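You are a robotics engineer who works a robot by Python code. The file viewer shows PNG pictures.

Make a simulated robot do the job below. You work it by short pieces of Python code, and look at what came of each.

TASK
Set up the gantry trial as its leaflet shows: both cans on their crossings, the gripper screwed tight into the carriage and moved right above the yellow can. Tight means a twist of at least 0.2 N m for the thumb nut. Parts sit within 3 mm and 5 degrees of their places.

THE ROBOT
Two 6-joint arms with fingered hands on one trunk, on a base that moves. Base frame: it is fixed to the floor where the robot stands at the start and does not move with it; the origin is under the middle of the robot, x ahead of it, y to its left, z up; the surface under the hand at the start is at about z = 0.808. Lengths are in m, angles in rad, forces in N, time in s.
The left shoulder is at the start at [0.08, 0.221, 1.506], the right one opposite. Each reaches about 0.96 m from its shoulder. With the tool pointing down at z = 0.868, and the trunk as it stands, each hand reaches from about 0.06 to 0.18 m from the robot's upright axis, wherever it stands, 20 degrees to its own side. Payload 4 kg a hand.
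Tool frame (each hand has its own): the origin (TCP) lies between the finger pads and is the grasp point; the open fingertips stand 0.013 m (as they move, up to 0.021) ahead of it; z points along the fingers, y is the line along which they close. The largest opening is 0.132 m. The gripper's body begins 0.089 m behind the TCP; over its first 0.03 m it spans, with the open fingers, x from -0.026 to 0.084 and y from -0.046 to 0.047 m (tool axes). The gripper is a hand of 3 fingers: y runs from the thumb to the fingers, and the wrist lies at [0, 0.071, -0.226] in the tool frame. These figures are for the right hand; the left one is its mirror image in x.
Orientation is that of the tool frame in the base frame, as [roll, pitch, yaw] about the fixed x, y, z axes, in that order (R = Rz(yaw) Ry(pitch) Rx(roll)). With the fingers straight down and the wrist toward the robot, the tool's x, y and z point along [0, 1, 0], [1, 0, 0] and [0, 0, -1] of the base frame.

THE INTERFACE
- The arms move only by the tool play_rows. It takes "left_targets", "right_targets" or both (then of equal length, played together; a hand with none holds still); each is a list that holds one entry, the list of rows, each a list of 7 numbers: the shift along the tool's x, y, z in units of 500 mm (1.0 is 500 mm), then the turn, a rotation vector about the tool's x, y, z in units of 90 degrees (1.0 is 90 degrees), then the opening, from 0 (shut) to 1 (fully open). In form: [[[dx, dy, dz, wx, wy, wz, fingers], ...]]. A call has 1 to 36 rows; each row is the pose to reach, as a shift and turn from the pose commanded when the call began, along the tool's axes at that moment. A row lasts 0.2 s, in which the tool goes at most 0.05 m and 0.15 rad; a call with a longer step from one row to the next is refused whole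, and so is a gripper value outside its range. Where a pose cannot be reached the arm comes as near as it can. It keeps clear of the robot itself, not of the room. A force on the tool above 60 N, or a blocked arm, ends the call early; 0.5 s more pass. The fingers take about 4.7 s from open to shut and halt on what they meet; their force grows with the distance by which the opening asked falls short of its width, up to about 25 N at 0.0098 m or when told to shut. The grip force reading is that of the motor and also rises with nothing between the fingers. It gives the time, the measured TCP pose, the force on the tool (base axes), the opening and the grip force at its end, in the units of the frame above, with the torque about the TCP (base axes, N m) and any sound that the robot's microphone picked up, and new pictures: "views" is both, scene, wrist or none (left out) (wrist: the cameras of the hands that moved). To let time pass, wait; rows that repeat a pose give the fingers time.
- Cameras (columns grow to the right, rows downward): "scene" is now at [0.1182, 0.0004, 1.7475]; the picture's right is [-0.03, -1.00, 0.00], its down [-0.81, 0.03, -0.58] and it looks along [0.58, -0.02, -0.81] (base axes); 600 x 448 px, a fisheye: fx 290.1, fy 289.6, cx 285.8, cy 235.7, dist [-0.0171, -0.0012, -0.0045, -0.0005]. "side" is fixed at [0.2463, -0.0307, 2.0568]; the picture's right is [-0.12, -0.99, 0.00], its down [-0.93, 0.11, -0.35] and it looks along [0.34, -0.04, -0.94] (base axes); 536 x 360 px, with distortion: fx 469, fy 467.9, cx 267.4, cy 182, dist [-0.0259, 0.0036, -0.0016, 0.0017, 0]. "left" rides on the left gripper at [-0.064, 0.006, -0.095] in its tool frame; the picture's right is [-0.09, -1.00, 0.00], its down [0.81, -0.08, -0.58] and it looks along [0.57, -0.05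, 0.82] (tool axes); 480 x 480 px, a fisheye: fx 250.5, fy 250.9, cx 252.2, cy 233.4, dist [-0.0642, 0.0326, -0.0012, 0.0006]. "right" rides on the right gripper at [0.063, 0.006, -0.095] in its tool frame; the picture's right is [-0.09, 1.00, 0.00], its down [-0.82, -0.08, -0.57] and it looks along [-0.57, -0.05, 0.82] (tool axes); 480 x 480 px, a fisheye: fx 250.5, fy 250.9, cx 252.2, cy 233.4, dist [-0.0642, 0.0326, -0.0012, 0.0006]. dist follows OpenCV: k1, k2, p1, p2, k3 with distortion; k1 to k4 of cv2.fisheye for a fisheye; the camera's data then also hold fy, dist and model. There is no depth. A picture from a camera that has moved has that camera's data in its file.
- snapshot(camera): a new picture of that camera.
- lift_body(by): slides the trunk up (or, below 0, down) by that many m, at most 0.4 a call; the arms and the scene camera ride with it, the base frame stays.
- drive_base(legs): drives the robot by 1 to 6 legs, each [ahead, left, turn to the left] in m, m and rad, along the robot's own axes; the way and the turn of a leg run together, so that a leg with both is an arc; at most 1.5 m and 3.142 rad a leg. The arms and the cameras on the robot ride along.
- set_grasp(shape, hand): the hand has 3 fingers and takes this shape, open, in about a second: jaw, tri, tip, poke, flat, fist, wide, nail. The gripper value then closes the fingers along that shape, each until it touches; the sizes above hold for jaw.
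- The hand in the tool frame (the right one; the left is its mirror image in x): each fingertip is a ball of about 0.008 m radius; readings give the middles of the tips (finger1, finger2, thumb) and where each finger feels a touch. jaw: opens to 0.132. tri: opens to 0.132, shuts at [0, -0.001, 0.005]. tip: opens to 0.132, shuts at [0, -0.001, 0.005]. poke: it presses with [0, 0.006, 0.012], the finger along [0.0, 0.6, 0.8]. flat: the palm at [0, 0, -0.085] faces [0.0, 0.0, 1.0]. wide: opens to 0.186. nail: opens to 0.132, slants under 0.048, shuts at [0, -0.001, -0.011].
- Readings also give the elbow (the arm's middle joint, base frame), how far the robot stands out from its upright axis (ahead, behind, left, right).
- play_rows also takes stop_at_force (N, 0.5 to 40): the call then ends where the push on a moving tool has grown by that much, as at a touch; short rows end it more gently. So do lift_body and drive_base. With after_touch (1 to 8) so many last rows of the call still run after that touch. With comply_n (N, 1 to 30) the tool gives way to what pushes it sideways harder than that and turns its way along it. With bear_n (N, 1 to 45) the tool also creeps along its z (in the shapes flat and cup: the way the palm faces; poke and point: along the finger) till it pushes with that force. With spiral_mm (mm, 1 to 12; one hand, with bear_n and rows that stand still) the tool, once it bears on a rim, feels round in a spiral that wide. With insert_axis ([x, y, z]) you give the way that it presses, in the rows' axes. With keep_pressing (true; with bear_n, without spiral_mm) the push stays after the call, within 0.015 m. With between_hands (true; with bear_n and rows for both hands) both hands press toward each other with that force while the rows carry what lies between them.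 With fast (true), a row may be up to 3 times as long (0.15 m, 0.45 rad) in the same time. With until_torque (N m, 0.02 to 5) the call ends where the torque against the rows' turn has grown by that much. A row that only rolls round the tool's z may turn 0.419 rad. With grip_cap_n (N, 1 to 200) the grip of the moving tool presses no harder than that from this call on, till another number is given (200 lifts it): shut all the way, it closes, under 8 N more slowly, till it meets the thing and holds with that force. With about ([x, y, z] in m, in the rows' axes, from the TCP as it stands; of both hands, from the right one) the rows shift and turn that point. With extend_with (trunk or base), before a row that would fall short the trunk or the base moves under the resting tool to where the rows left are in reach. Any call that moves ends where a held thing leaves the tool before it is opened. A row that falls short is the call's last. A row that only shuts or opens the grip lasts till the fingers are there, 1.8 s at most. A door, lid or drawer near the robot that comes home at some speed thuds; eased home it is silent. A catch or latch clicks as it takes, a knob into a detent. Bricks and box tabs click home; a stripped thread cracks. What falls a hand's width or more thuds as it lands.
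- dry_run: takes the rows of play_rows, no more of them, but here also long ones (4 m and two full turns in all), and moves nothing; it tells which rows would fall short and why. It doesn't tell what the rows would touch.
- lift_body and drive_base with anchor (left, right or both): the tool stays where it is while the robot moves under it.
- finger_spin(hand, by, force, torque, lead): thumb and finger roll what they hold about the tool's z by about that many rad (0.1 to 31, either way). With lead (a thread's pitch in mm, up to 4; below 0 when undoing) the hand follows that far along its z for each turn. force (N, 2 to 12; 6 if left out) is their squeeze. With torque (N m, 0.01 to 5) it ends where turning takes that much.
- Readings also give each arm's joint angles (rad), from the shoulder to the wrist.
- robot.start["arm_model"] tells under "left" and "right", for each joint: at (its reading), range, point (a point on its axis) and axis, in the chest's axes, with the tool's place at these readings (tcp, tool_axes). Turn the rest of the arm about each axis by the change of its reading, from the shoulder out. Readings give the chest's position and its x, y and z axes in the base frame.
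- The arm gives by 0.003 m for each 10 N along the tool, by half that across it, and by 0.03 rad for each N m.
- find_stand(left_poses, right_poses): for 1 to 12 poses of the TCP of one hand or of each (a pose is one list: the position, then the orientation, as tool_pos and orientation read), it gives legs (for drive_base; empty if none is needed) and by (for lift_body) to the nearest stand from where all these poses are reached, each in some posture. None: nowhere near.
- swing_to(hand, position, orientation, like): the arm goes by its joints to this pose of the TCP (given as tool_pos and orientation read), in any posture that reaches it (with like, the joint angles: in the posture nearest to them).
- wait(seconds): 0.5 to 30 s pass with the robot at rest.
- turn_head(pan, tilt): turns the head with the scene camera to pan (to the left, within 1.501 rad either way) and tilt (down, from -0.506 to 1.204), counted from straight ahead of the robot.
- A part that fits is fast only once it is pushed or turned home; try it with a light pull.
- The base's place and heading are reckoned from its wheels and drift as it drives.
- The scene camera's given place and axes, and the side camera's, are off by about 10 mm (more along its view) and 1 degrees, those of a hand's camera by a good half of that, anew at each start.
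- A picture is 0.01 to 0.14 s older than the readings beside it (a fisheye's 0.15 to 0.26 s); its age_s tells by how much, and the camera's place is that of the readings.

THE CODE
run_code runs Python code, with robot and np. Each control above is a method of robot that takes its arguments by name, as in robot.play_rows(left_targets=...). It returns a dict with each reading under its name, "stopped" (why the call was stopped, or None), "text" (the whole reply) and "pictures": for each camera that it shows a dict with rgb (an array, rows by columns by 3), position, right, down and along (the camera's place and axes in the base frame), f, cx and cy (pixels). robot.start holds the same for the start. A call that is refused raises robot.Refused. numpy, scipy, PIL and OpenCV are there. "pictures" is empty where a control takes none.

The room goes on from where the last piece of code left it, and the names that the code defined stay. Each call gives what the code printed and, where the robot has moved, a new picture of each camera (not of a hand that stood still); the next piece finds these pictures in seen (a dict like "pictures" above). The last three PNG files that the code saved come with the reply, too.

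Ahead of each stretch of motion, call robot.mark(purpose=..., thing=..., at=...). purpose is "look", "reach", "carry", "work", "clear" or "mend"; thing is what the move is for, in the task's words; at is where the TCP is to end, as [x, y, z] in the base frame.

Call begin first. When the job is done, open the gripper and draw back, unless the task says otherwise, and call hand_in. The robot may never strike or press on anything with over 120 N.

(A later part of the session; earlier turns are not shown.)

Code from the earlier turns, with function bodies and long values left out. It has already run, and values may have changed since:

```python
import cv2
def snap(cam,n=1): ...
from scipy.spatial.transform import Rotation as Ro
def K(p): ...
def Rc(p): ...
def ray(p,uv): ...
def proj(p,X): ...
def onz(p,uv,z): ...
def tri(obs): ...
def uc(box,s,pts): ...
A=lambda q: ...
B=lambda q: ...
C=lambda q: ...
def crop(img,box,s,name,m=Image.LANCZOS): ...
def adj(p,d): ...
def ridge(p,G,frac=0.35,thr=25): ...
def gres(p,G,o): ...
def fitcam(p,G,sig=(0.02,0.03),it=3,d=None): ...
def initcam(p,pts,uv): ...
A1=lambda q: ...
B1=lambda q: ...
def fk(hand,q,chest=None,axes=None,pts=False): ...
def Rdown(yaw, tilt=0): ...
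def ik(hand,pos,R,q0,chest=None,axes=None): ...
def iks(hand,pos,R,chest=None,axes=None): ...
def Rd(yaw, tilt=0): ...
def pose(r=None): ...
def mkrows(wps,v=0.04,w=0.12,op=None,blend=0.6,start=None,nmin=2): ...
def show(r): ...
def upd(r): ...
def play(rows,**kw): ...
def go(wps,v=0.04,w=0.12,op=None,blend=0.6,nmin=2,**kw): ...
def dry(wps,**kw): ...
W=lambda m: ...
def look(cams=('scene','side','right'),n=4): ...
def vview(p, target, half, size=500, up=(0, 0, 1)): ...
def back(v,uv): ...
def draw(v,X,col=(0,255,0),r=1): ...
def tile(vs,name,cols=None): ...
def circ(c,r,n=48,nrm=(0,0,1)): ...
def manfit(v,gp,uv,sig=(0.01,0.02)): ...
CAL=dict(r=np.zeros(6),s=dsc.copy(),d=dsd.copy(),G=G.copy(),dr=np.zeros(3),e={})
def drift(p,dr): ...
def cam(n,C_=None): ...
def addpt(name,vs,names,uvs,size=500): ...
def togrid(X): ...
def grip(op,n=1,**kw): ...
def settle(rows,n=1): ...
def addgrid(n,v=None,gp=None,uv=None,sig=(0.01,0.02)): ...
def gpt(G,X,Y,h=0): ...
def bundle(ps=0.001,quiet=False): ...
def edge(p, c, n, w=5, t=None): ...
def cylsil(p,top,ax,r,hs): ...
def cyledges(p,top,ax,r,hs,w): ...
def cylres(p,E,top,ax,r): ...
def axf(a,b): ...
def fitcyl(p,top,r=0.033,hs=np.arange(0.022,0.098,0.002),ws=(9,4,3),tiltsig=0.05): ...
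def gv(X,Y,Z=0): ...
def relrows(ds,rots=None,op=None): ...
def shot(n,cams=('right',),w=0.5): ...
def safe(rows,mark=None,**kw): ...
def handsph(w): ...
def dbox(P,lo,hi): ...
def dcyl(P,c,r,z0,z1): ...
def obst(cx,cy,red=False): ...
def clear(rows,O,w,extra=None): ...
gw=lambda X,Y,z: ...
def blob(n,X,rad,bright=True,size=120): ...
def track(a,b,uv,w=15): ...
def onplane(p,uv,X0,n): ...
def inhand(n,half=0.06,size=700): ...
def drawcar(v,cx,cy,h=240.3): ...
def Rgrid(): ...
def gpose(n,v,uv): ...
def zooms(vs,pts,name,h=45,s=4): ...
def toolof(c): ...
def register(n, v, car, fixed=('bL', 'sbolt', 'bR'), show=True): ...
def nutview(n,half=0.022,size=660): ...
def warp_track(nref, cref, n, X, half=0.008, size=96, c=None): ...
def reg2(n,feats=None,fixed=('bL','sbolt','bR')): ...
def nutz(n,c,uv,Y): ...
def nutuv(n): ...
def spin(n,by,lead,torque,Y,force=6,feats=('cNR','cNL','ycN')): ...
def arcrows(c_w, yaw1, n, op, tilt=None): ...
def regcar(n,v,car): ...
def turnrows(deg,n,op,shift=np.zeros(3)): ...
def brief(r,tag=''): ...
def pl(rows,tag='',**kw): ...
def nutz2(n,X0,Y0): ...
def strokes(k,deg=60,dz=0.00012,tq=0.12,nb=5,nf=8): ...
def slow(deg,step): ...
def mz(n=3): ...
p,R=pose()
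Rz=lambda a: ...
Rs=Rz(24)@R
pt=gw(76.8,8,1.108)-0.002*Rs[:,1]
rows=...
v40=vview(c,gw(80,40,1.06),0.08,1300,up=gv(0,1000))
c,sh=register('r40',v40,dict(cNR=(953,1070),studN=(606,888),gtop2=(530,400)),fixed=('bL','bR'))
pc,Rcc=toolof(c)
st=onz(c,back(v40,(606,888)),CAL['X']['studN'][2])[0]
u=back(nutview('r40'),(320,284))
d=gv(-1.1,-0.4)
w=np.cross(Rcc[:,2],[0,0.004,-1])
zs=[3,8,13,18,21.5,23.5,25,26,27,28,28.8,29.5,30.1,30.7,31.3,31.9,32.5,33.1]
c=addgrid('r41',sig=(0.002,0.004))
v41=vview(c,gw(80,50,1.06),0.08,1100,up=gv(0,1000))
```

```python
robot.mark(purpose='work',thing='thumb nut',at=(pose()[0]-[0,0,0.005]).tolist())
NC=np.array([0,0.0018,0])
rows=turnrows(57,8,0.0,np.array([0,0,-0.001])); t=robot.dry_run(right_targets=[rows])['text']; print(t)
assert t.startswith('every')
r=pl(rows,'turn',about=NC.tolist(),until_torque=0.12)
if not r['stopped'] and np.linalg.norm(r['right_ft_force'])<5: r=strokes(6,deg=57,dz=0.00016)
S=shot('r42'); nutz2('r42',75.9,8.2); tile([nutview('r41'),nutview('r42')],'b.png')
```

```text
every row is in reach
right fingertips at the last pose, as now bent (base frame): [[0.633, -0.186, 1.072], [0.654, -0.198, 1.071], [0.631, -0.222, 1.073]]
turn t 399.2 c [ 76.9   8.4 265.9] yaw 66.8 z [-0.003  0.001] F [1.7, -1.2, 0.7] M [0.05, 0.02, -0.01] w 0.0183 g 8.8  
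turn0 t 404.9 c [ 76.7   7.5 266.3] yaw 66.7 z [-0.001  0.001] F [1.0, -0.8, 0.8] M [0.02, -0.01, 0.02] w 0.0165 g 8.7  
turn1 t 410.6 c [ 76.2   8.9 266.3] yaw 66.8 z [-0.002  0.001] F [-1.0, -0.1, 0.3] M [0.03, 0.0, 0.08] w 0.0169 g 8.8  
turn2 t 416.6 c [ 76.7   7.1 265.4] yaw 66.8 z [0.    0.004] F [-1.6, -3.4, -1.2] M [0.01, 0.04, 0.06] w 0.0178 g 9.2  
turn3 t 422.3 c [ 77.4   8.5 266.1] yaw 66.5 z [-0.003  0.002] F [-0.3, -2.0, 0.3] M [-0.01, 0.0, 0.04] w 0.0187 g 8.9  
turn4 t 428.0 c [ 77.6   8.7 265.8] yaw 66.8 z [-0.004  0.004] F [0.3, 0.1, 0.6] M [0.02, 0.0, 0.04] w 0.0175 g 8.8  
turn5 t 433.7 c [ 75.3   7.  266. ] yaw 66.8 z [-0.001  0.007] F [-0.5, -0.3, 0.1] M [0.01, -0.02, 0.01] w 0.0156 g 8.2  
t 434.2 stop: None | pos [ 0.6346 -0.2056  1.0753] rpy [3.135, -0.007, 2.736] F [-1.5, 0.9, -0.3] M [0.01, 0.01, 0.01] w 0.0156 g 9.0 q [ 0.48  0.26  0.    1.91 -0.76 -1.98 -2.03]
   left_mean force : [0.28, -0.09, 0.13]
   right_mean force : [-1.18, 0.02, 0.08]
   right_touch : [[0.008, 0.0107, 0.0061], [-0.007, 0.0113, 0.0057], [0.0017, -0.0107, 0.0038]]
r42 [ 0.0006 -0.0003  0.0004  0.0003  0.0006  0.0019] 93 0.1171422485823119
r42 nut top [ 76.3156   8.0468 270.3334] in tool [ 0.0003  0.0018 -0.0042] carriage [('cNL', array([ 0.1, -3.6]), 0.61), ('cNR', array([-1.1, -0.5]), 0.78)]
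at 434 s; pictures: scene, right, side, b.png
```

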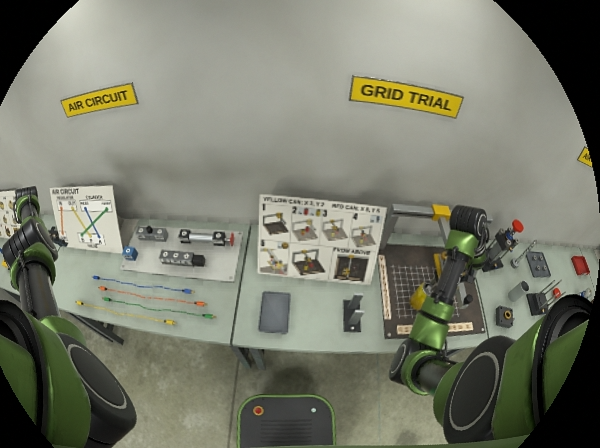

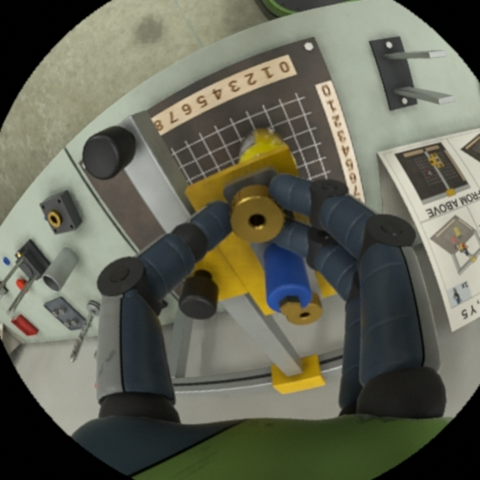

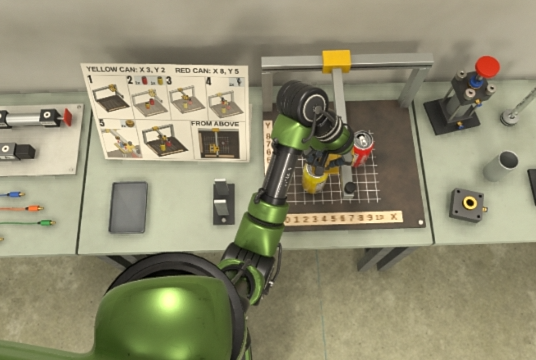

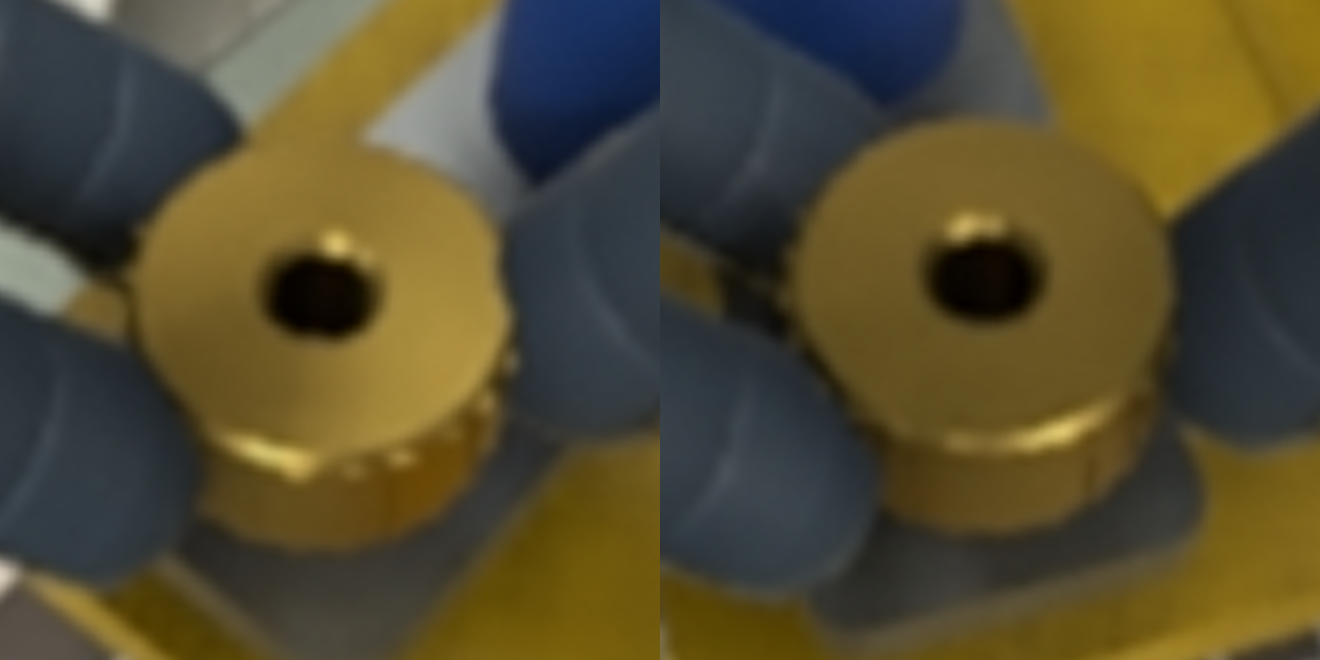

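```python
r=strokes(8,deg=57,dz=0.00013)
S=shot('r43'); nutz2('r43',75.9,8.2); tile([nutview('r42'),nutview('r43')],'b.png')
```

```text
turn0 t 439.8 c [ 76.8   7.1 265.9] yaw 66.9 z [-0.     0.002] F [-0.8, -0.6, -1.1] M [0.03, 0.04, 0.07] w 0.0174 g 8.6  
turn1 t 445.4 c [ 77.3   7.6 265.2] yaw 66.7 z [0.003 0.002] F [1.8, -0.5, 0.7] M [-0.03, -0.03, -0.02] w 0.0181 g 6.6  
turn2 t 451.2 c [ 75.4   7.9 265.9] yaw 66.9 z [-0.002  0.003] F [-0.8, -1.2, -0.5] M [-0.02, 0.01, 0.05] w 0.0168 g 8.7  
turn3 t 456.8 c [ 74.2   8.5 265.1] yaw 66.9 z [-0.003  0.003] F [-0.2, -0.6, -0.1] M [0.01, 0.01, 0.04] w 0.0163 g 7.1  
turn4 t 462.5 c [ 76.1   9.1 264.2] yaw 67.0 z [0.001 0.003] F [0.4, -3.2, -0.4] M [-0.01, -0.01, 0.0] w 0.017 g 8.6  
turn5 t 468.0 c [ 77.    8.7 263.8] yaw 66.5 z [0.001 0.002] F [-0.5, -3.1, 0.3] M [0.02, -0.03, 0.02] w 0.0166 g 9.1  
turn6 t 473.8 c [ 76.7   8.6 265. ] yaw 66.8 z [0.001 0.001] F [-0.7, -0.8, -0.4] M [-0.01, 0.0, 0.07] w 0.0181 g 7.8  
turn7 t 479.6 c [ 77.9   7.4 266.1] yaw 66.9 z [-0.002  0.001] F [-1.6, -0.3, 0.2] M [0.01, -0.02, 0.01] w 0.0184 g 9.2  
t 480.1 stop: None | pos [ 0.6347 -0.2082  1.0753] rpy [3.14, -0.004, 2.737] F [-1.2, -0.3, 0.0] M [0.05, -0.01, 0.06] w 0.0184 g 9.8 q [ 0.47  0.25  0.    1.91 -0.77 -1.97 -2.02]
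   left_mean force : [0.22, 0.12, 0.17]
   right_mean force : [-1.29, -0.67, -0.27]
   right_touch : [[0.0079, 0.0122, 0.0049], [-0.0076, 0.0107, 0.0053], [0.0003, -0.0112, 0.0041]]
r43 [-0.0001  0.0005 -0.0012  0.0004 -0.0002  0.0028] 94 0.12223521824198516
r43 nut top [ 76.4474   7.9983 268.4994] in tool [-0.      0.002  -0.0038] carriage [('cNL', array([ 0.1, -3.6]), 0.48), ('cNR', array([-1.1, -1. ]), 0.77)]
at 480 s; pictures: scene, side, b.png
```

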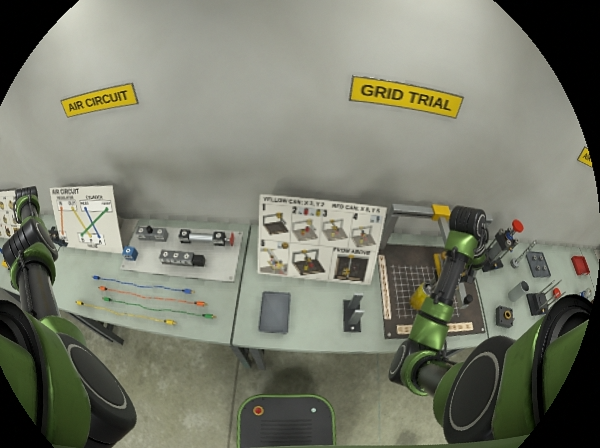

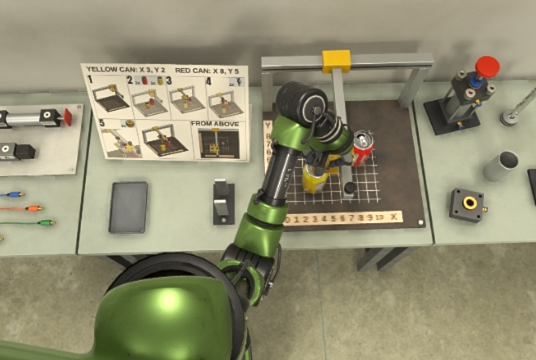

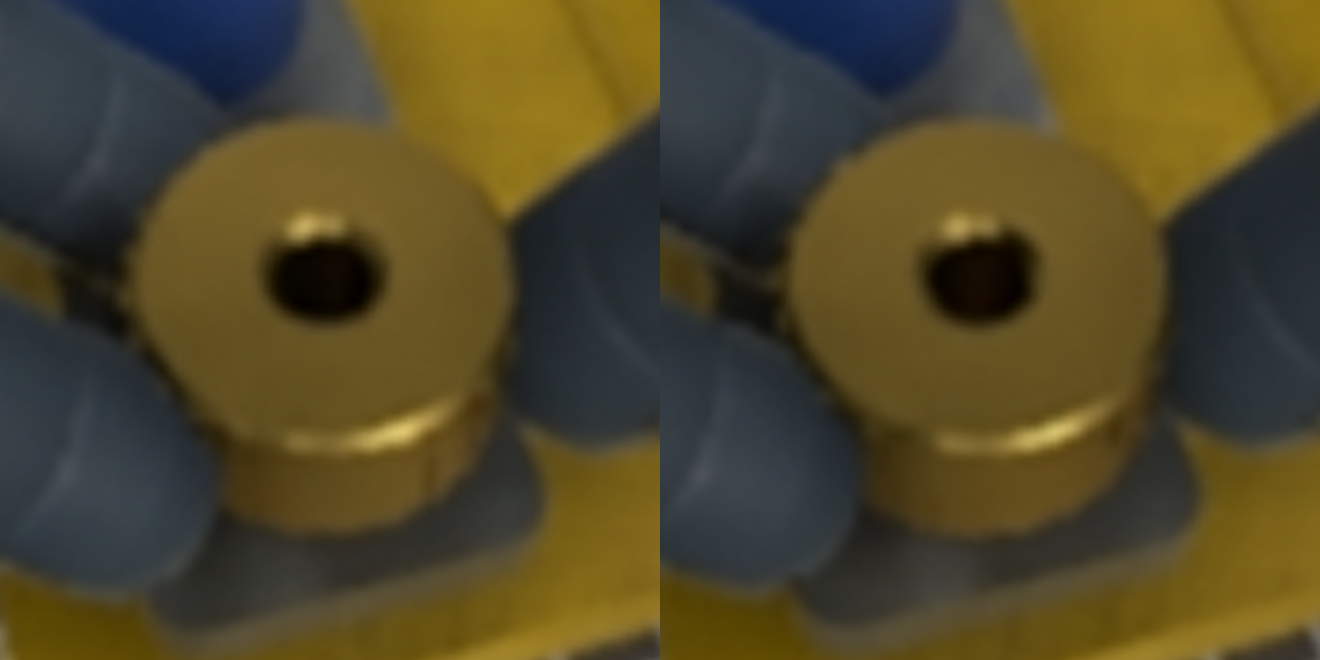

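```python
r=strokes(16,deg=57,dz=0.00013)
S=shot('r44'); nutz2('r44',75.9,8.0); tile([nutview('r43'),nutview('r44')],'b.png')
```

```text
turn0 t 486.0 c [ 75.8   8.9 265. ] yaw 66.7 z [-0.004  0.004] F [-0.7, -0.2, -0.7] M [0.0, 0.03, 0.02] w 0.0188 g 8.8  
turn1 t 491.3 c [ 75.6   8.  264.7] yaw 66.9 z [0.001 0.003] F [0.1, 0.1, -0.6] M [0.04, -0.04, 0.01] w 0.0166 g 9.2  
turn2 t 496.7 c [ 76.3   7.7 264.3] yaw 66.8 z [-0.001  0.007] F [-1.3, 0.0, -0.5] M [0.0, 0.01, 0.06] w 0.0161 g 8.8  
turn3 t 502.1 c [ 76.3   8.9 263.9] yaw 66.8 z [0.    0.001] F [0.7, 0.1, -0.3] M [0.02, 0.02, 0.03] w 0.0171 g 8.5  
turn4 t 507.8 c [ 76.3   7.9 264.9] yaw 66.9 z [-0.003  0.003] F [-2.3, -0.9, -0.4] M [0.01, -0.02, 0.02] w 0.0179 g 8.9  
turn5 t 513.5 c [ 76.4   9.3 263.6] yaw 66.9 z [-0.001  0.005] F [-1.3, -1.3, -0.5] M [0.0, 0.02, 0.05] w 0.0165 g 8.9  
turn6 t 519.5 c [ 77.4   6.7 264.1] yaw 66.7 z [-0.002  0.004] F [-2.6, 0.0, 0.7] M [0.02, 0.0, 0.02] w 0.0172 g 8.9  
turn7 t 525.5 c [ 77.    7.2 264.3] yaw 66.9 z [-0.     0.002] F [-1.9, 0.4, 0.5] M [0.0, 0.02, 0.03] w 0.0168 g 8.4  
turn8 t 531.3 c [ 76.9   7.5 264.6] yaw 66.8 z [-0.008  0.005] F [-1.2, -0.5, 0.6] M [-0.04, 0.0, 0.03] w 0.0154 g 6.2  
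turn9 t 537.1 c [ 76.4   6.9 263.8] yaw 66.8 z [-0.004  0.003] F [0.4, -2.3, -0.7] M [0.01, -0.03, 0.0] w 0.016 g 8.9  
turn10 t 542.6 c [ 76.5   7.6 264.4] yaw 66.5 z [-0.001  0.003] F [-0.1, -2.4, -0.2] M [0.03, -0.01, 0.04] w 0.016 g 9.6  
turn11 t 548.5 c [ 76.9   7.1 263.5] yaw 67.2 z [-0.003  0.002] F [-2.0, -0.2, 1.1] M [-0.01, -0.04, 0.15] w 0.0165 g 9.6  
t 549.0 stop: None | pos [ 0.6346 -0.2072  1.0729] rpy [3.141, -0.005, 2.744] F [-1.9, -0.5, -0.5] M [-0.01, 0.02, 0.1] w 0.0161 g 9.0 q [ 0.47  0.25  0.    1.91 -0.77 -1.97 -2.03]
   left_mean force : [0.17, -0.09, 0.72]
   right_mean force : [-1.53, -0.73, -0.03]
   right_touch : [[0.0081, 0.0115, 0.0054], [-0.0078, 0.0113, 0.0048], [0.0, -0.0094, 0.0046]]
r44 [-0.0005  0.      0.0004  0.0008  0.001   0.001 ] 94 0.11988420888176973
r44 nut top [ 76.1684   7.9033 266.9597] in tool [-0.      0.0023 -0.003 ] carriage [('cNL', array([ 0.1, -3.6]), 0.46), ('cNR', array([-1.8, -1.2]), 0.78)]
at 549 s; pictures: scene, side, b.png
```

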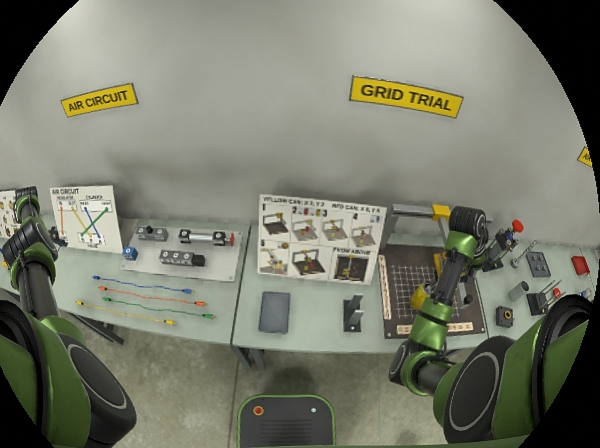

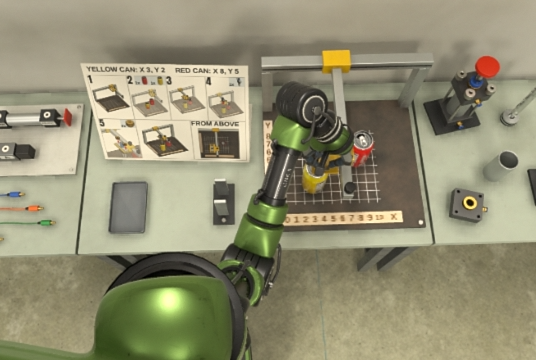

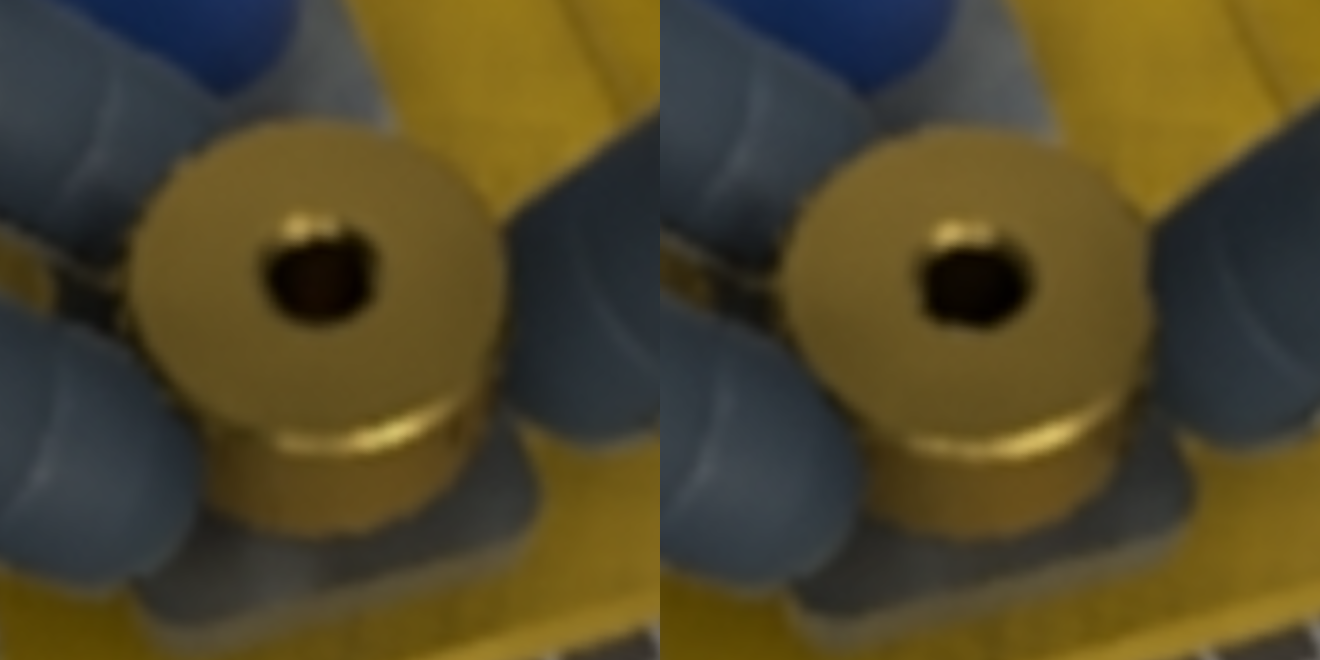

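```python
o=W(0.028); rows=[[0,0,0,0,0,0,o]]+turnrows(-56,5,o,np.array([0,0,-0.0005])); rows+=[rows[-1][:6]+[0.0]]*2
r=pl(rows,'back',about=NC.tolist(),grip_cap_n=24); print(r.get('right_touch'))
r=pl(slow(46,2),'tight',about=NC.tolist(),until_torque=0.37); print(r.get('right_touch')); print([l for l in r['text'].split('\n') if 'sound' in l or 'crack' in l])
S=shot('r45'); nutz2('r45',75.9,8.0)
```

```text
back t 552.3 c [ 75.2   9.4 261.8] yaw 122.6 z [-0.001  0.006] F [1.3, -1.1, 0.4] M [0.02, 0.0, 0.01] w 0.0172 g 17.1  
[[0.0078, 0.012, 0.0047], [-0.0076, 0.012, 0.0051], [0.0009, -0.0092, 0.0039]]
tight t 560.7 c [ 76.7   8.  262.6] yaw 77.4 z [-0.009  0.005] F [-2.9, -0.5, -0.1] M [0.02, -0.01, 0.19] w 0.0175 g 23.6  
[[0.0075, 0.011, 0.004], [-0.0087, 0.012, 0.0051], [0.0, -0.0099, 0.0035]]
[]
t 561.2 stop: None | pos [ 0.6356 -0.2071  1.072 ] rpy [3.139, -0.01, 2.921] F [-3.4, -0.3, 0.3] M [0.01, -0.03, 0.2] w 0.0175 g 24.2 q [ 0.48  0.22  0.    1.95 -0.71 -1.87 -2.15]
   left_mean force : [0.02, -0.13, -0.42]
   right_mean force : [-3.52, -0.32, -0.1]
   right_touch : [[0.0074, 0.0105, 0.0041], [-0.0097, 0.0116, 0.0054], [-0.0002, -0.0105, 0.0032]]
r45 [ 0.0001  0.0007 -0.0007 -0.001   0.0013  0.0008] 79 0.12641874917664023
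r45 nut top [ 75.7277   8.028  268.3049] in tool [-0.0011  0.0025 -0.0057] carriage [('cNL', array([-0.4, -1. ]), 0.44), ('cNR', array([-1.1,  2.8]), 0.71)]
at 561 s; pictures: scene, right, side
```

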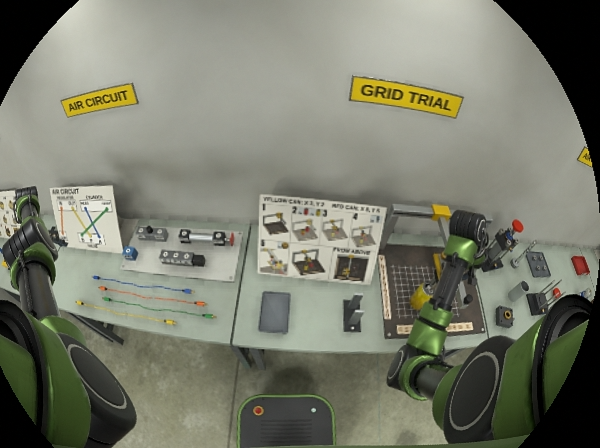

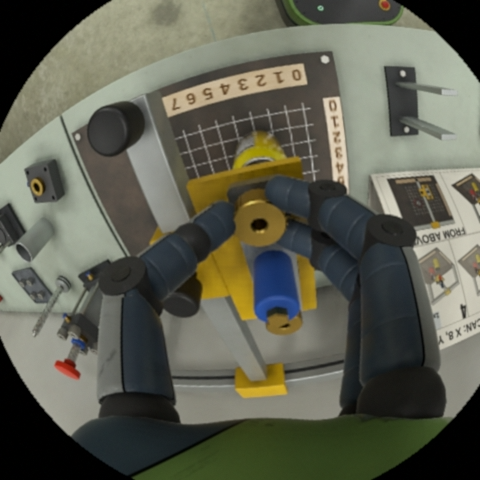

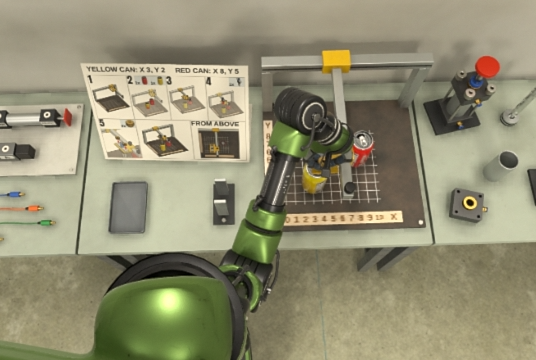

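```python
r=pl(slow(12,2),'tight',about=NC.tolist(),until_torque=0.2); print(r.get('right_touch')); print([l for l in r['text'].split('\n') if 'sound' in l or 'crack' in l])
S=shot('r46'); nutz2('r46',75.9,8.0)
```

```text
tight t 563.3 c [ 76.7   7.2 263.1] yaw 65.6 z [-0.005  0.003] F [-3.2, -0.5, -0.2] M [0.02, -0.03, 0.25] w 0.017 g 24.2  
[[0.0067, 0.0107, 0.0035], [-0.0091, 0.0125, 0.0047], [0.0, -0.0099, 0.0035]]
[]
t 563.8 stop: None | pos [ 0.6346 -0.2068  1.0725] rpy [3.141, -0.006, 2.713] F [-3.7, 0.5, 0.7] M [-0.03, 0.0, 0.28] w 0.0168 g 24.2 q [ 0.47  0.25  0.    1.9  -0.77 -1.98 -2.  ]
   left_mean force : [-0.08, 0.2, 0.07]
   right_mean force : [-3.16, 0.03, 0.07]
   right_touch : [[0.0073, 0.0092, 0.0034], [-0.0093, 0.0129, 0.0058], [-0.0009, -0.0099, 0.0029]]
r46 [-0.0009  0.0005 -0.      0.0012  0.0012 -0.0002] 101 0.12554312915961335
r46 nut top [ 75.0767   8.3165 269.9039] in tool [-0.0011  0.0027 -0.0072] carriage [('cNL', array([ 0.8, -3.6]), 0.43), ('cNR', array([-1.8,  1.5]), 0.75)]
at 564 s; pictures: scene, right, side
```

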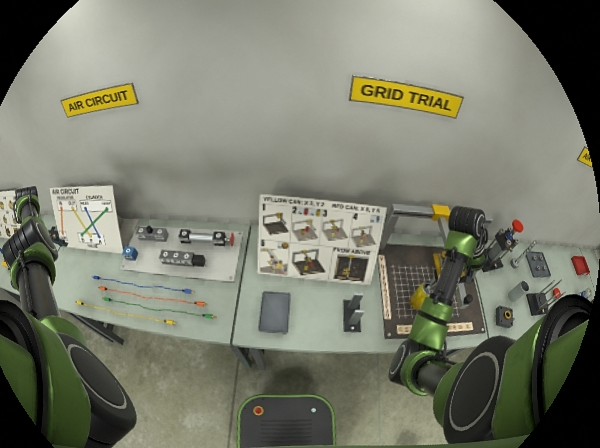

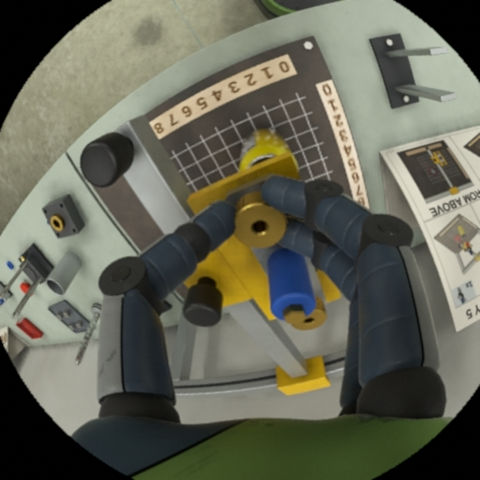

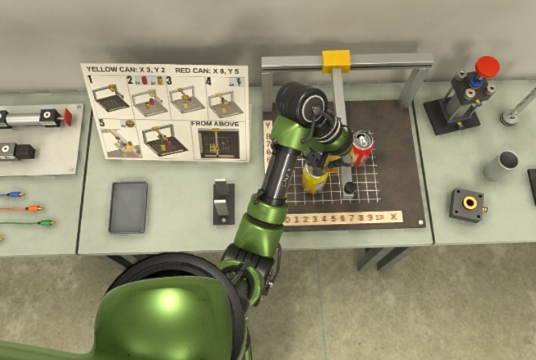

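```python
def topview(c,X0,Y0,h,half,size=600):
    s=(np.arange(size)-size/2)/size*2*half; gx,gy=np.meshgrid(s,-s)
    P_=CAL['G'][:3]+gv(X0,Y0,h)+gx.reshape(-1,1)*gv(1,0)+gy.reshape(-1,1)*gv(0,1)
    m=proj(c,P_).reshape(size,size,2).astype(np.float32); im=cv2.remap(c['rgb'],m[...,0],m[...,1],cv2.INTER_CUBIC)
    return im,(lambda X,Y:(int(round((X-X0)/half*size/2+size/2)),int(round(-(Y-Y0)/half*size/2+size/2))))
ims=[]
for n in('r44','r46'):
    c=addgrid(n,sig=(0.002,0.004)); im,f=topview(c,82,5,241.3,42,700)
    cv2.rectangle(im,f(76.2-26,50.8-60),f(76.2+35.5,50.8+60),(255,0,0),1); ims.append(im)
tile(ims,'a.png')
```

```text
r44 [-0.0005  0.      0.0004  0.0008  0.001   0.001 ] 94 0.11988420888176973
r46 [-0.0009  0.0005 -0.      0.0012  0.0012 -0.0002] 101 0.12554312915961335
at 564 s; pictures: a.png
```

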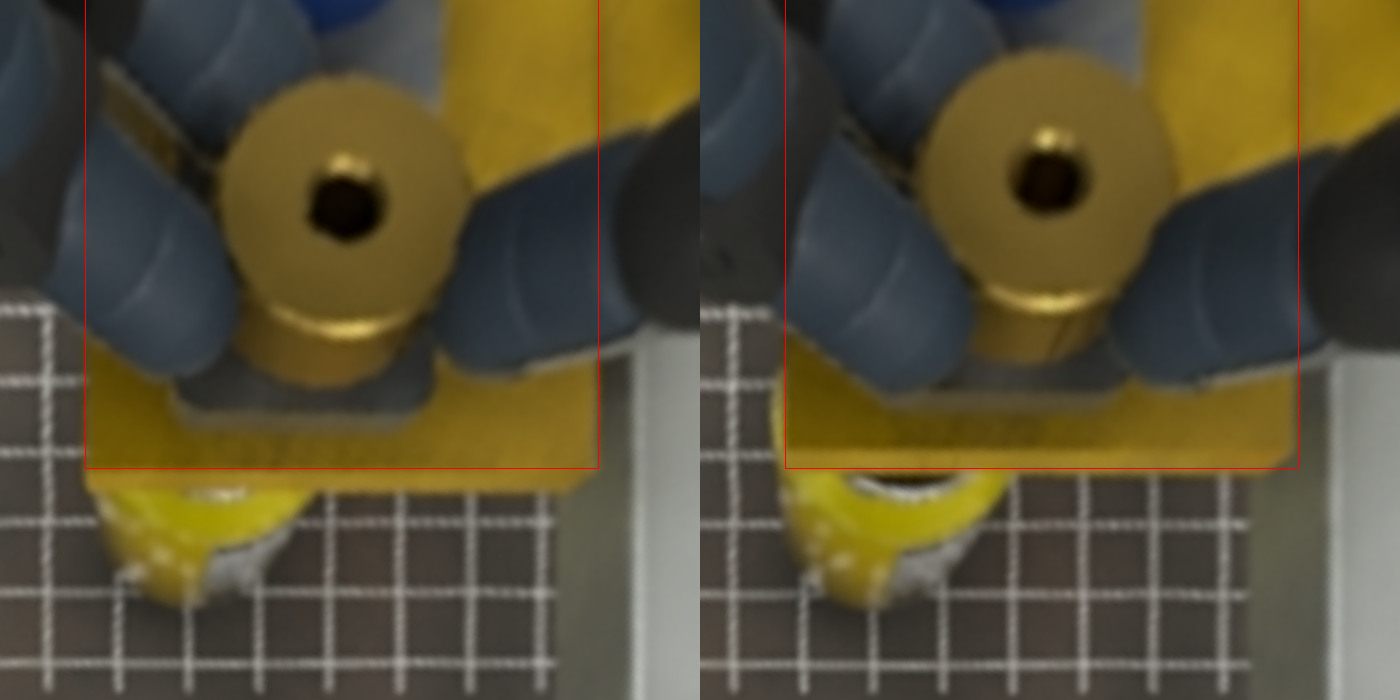

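```python
o=W(0.03); rows=[[0,0,0,0,0,0,o]]+turnrows(-36,4,o); rows+=[rows[-1][:6]+[0.0]]*2
r=pl(rows,'back',about=NC.tolist(),grip_cap_n=24); print(r.get('right_touch'))
p,R=pose(); rows=slow(24,2)
for i,r_ in enumerate(rows): r_[:3]=(R.T@gv(0.3,-2)*(i+1)/len(rows)/0.5).tolist()
r=pl(rows,'tight',about=NC.tolist(),until_torque=0.37); print(r.get('right_touch')); print([l for l in r['text'].split('\n') if 'sound' in l or 'crack' in l])
S=shot('r47')
def carview(ns):
    ims=[]
    for n in ns:
        c=addgrid(n,sig=(0.002,0.004)); im,f=topview(c,82,5,241.3,42,700)
        cv2.rectangle(im,f(76.2-26,50.8-60),f(76.2+35.5,50.8+60),(255,0,0),1); ims.append(im)
    tile(ims,'a.png')
carview(('r46','r47'))
```

```text
back t 567.8 c [ 76.2   6.9 262.2] yaw 100.8 z [-0.008  0.008] F [-0.5, -0.6, 0.7] M [0.06, 0.03, 0.04] w 0.0173 g 23.8  
[[0.0066, 0.0098, 0.0038], [-0.0089, 0.012, 0.0052], [0.0004, -0.0105, 0.0033]]
tight t 570.6 c [ 76.5   5.3 263.6] yaw 77.2 z [-0.004  0.007] F [-3.7, 0.1, -0.8] M [0.06, 0.01, 0.25] w 0.0157 g 23.7  
[[0.0061, 0.0069, 0.003], [-0.0102, 0.0141, 0.0045], [-0.0018, -0.0093, 0.0027]]
[]
t 571.1 stop: None | pos [ 0.6331 -0.2067  1.0729] rpy [3.136, -0.003, 2.914] F [-3.9, -0.4, 0.6] M [0.03, -0.05, 0.26] w 0.0161 g 23.9 q [ 0.48  0.22  0.    1.95 -0.7  -1.88 -2.15]
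   left_mean force : [0.11, 0.55, 0.03]
   right_mean force : [-3.92, 0.38, 0.33]
   right_touch : [[0.006, 0.0071, 0.0027], [-0.009, 0.0144, 0.0055], [-0.0015, -0.0088, 0.0033]]
r46 [-0.0009  0.0005 -0.      0.0012  0.0012 -0.0002] 101 0.12554312915961335
r47 [-0.0006 -0.0011  0.0004 -0.0019  0.0019  0.0012] 89 0.15593207347245266
at 571 s; pictures: scene, right, side, a.png
```

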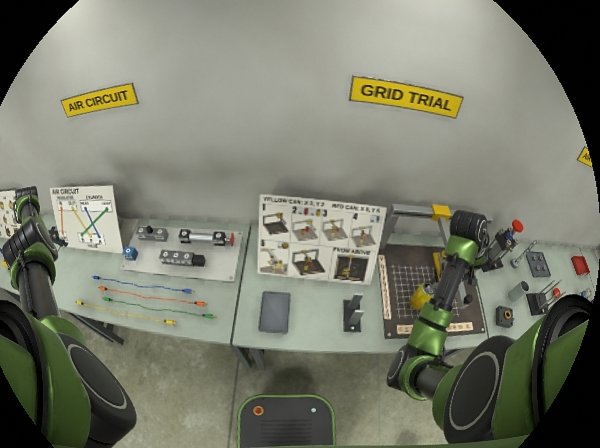

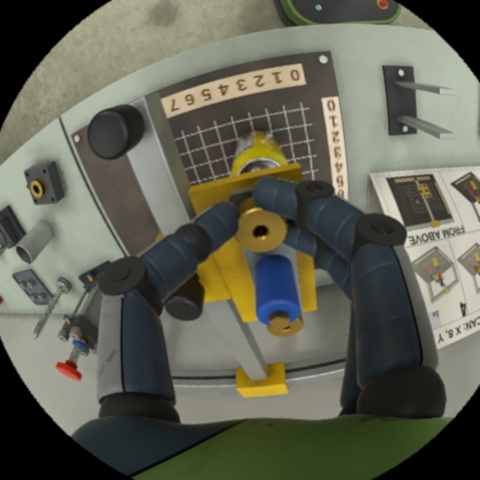

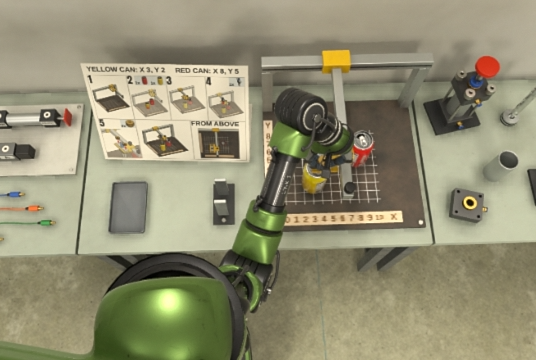

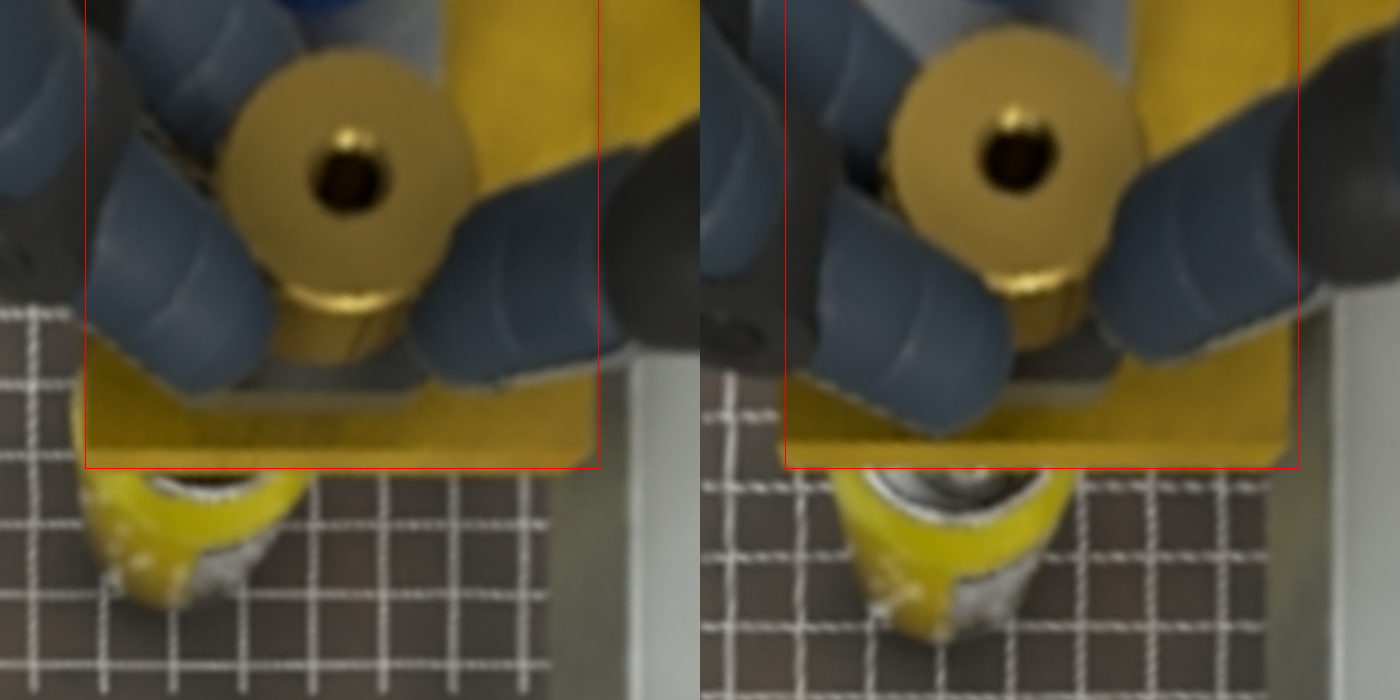

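```python
c=addgrid('r47',sig=(0.002,0.004)); pc,Rcc=toolof(c); stud=gw(75.2,12.0,CAL['G'][2]+0.2665); print('nut top in tool',Rcc.T@(stud-pc))
d=stud-(pc+Rcc@NC)+gv(-0.3,0.8); d[2]=(stud[2]-0.0025)-pc[2]; print(d)
o=W(0.036); rows=[[0,0,0,0,0,0,o]]*2+turnrows(-34,4,o,d)
r=pl(rows,'back',about=NC.tolist(),grip_cap_n=200)
r=pl([[0,0,0,0,0,0,0.0]]*2,'grip'); print(r.get('right_touch'),r['right_fingertips'])
S=shot('r48'); tile([nutview('r44'),nutview('r48')],'b.png')
```

```text
r47 [-0.0006 -0.0011  0.0004 -0.0019  0.0019  0.0012] 89 0.15593207347245266
nut top in tool [-0.007   0.0031 -0.0032]
[ 0.008  -0.0001  0.0007]
Traceback (most recent call last):
  File "code81", line 5, in <module>
    r=pl(rows,'back',about=NC.tolist(),grip_cap_n=200)
  File "code64", line 13, in pl
    r=robot.play_rows(right_targets=[rows],**kw); OPEN[0]=rows[-1][6]; brief(r,tag); return r
Refused: row 4 steps farther than a row can; nothing moved
at 571 s; pictures: scene, side
```

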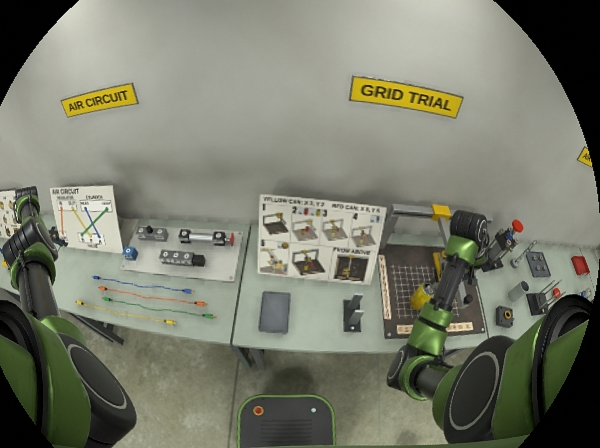

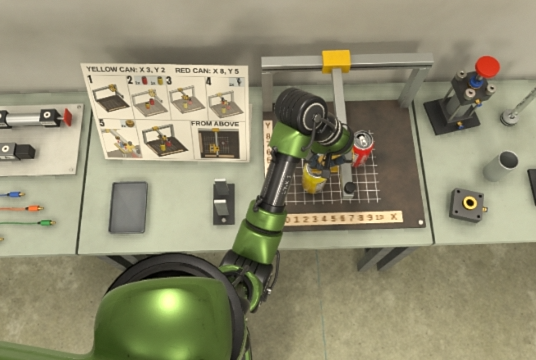

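```python
d[0]-=0.0006
rows=[[0,0,0,0,0,0,o]]+turnrows(-34,6,o,d)
r=pl(rows,'back',about=NC.tolist(),grip_cap_n=200)
r=pl([[0,0,0,0,0,0,0.0]],'grip'); print(r.get('right_touch'),r['right_fingertips'])
S=shot('r48'); tile([nutview('r44'),nutview('r48')],'b.png')
```

```text
back t 573.8 c [ 74.7  15.2 263. ] yaw 110.9 z [-0.009  0.002] F [0.3, 0.5, 0.1] M [0.03, 0.03, 0.0] w 0.0362 g 0.1  
grip t 575.7 c [ 76.1  15.3 263.3] yaw 110.9 z [-0.009  0.002] F [4.1, 0.1, 0.2] M [0.04, 0.02, 0.03] w 0.0177 g 25.2  
[[0.0107, 0.0142, 0.0043], [-0.0064, 0.011, 0.004], [0.0015, -0.0095, 0.0027]] [[0.0121, 0.0191, 0.0047], [-0.0121, 0.0144, 0.0042], [0.0, -0.0161, 0.003]]
t 576.2 stop: None | pos [ 0.6444 -0.207   1.0725] rpy [3.138, -0.005, -2.779] F [4.3, -1.3, 0.6] M [0.03, 0.01, 0.0] w 0.0173 g 25.0 q [ 0.52  0.16  0.    2.04 -0.42 -1.62 -2.6 ]
   left_mean force : [0.02, 0.3, 0.39]
   right_mean force : [3.84, -0.73, 0.18]
   right_touch : [[0.0094, 0.014, 0.0048], [-0.0061, 0.0104, 0.0038], [0.0025, -0.0096, 0.0028]]
at 576 s; pictures: scene, right, side, b.png
```

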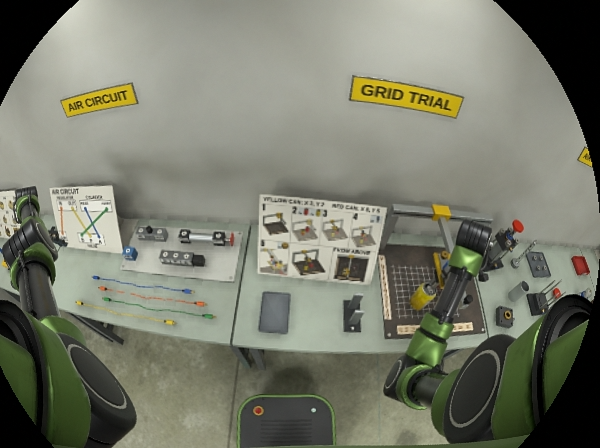

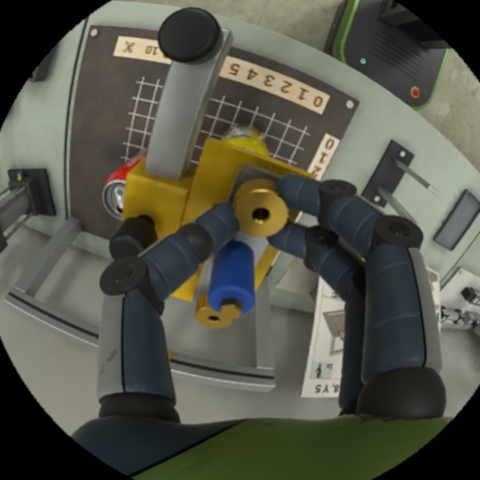

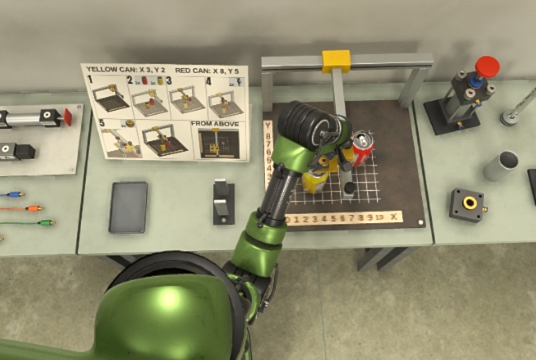

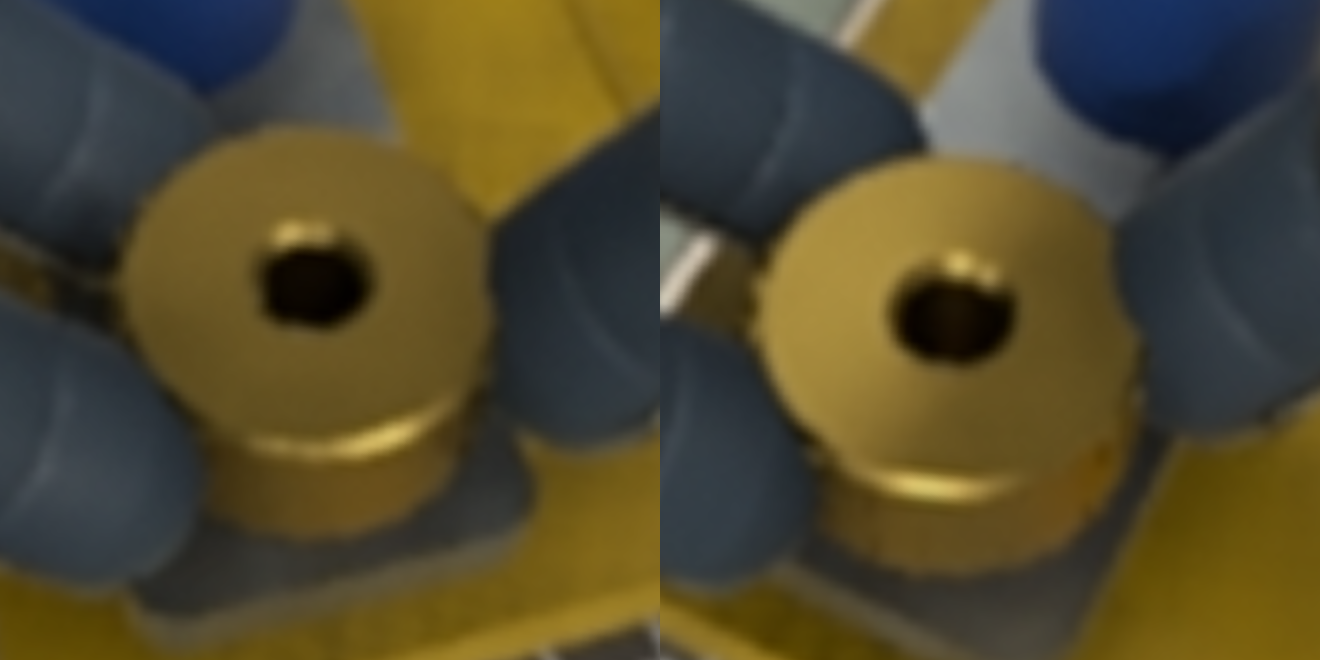

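```python
r=pl(slow(22.5,2.5),'tight',about=NC.tolist(),until_torque=0.4); print(r.get('right_touch')); print([l for l in r['text'].split('\n') if 'sound' in l or 'crack' in l])
S=shot('r49'); carview(('r48','r49'))
```

```text
tight t 579.2 c [ 76.2  14.1 263.2] yaw 89.1 z [-0.005  0.006] F [0.0, -3.4, 0.4] M [0.05, 0.04, 0.37] w 0.0167 g 25.0  
[[0.0081, 0.014, 0.0047], [-0.0081, 0.0101, 0.004], [0.0009, -0.0097, 0.0027]]
[]
t 579.7 stop: None | pos [ 0.6421 -0.207   1.0725] rpy [3.136, -0.008, 3.126] F [0.1, -3.0, -0.5] M [0.0, 0.01, 0.38] w 0.0167 g 25.0 q [ 0.48  0.2   0.    1.97 -0.62 -1.78 -2.3 ]
   left_mean force : [-0.13, -0.08, -0.08]
   right_mean force : [0.22, -2.81, 0.09]
   right_touch : [[0.0083, 0.0143, 0.0039], [-0.0083, 0.0093, 0.0039], [0.0006, -0.0094, 0.0031]]
r48 [-0.001   0.0001  0.0004 -0.0047  0.0001  0.0012] 83 0.13251431522095067
r49 [-0.0001 -0.0002 -0.0005 -0.0004  0.0005  0.0012] 63 0.1810179467028666
at 580 s; pictures: scene, right, side, a.png
```

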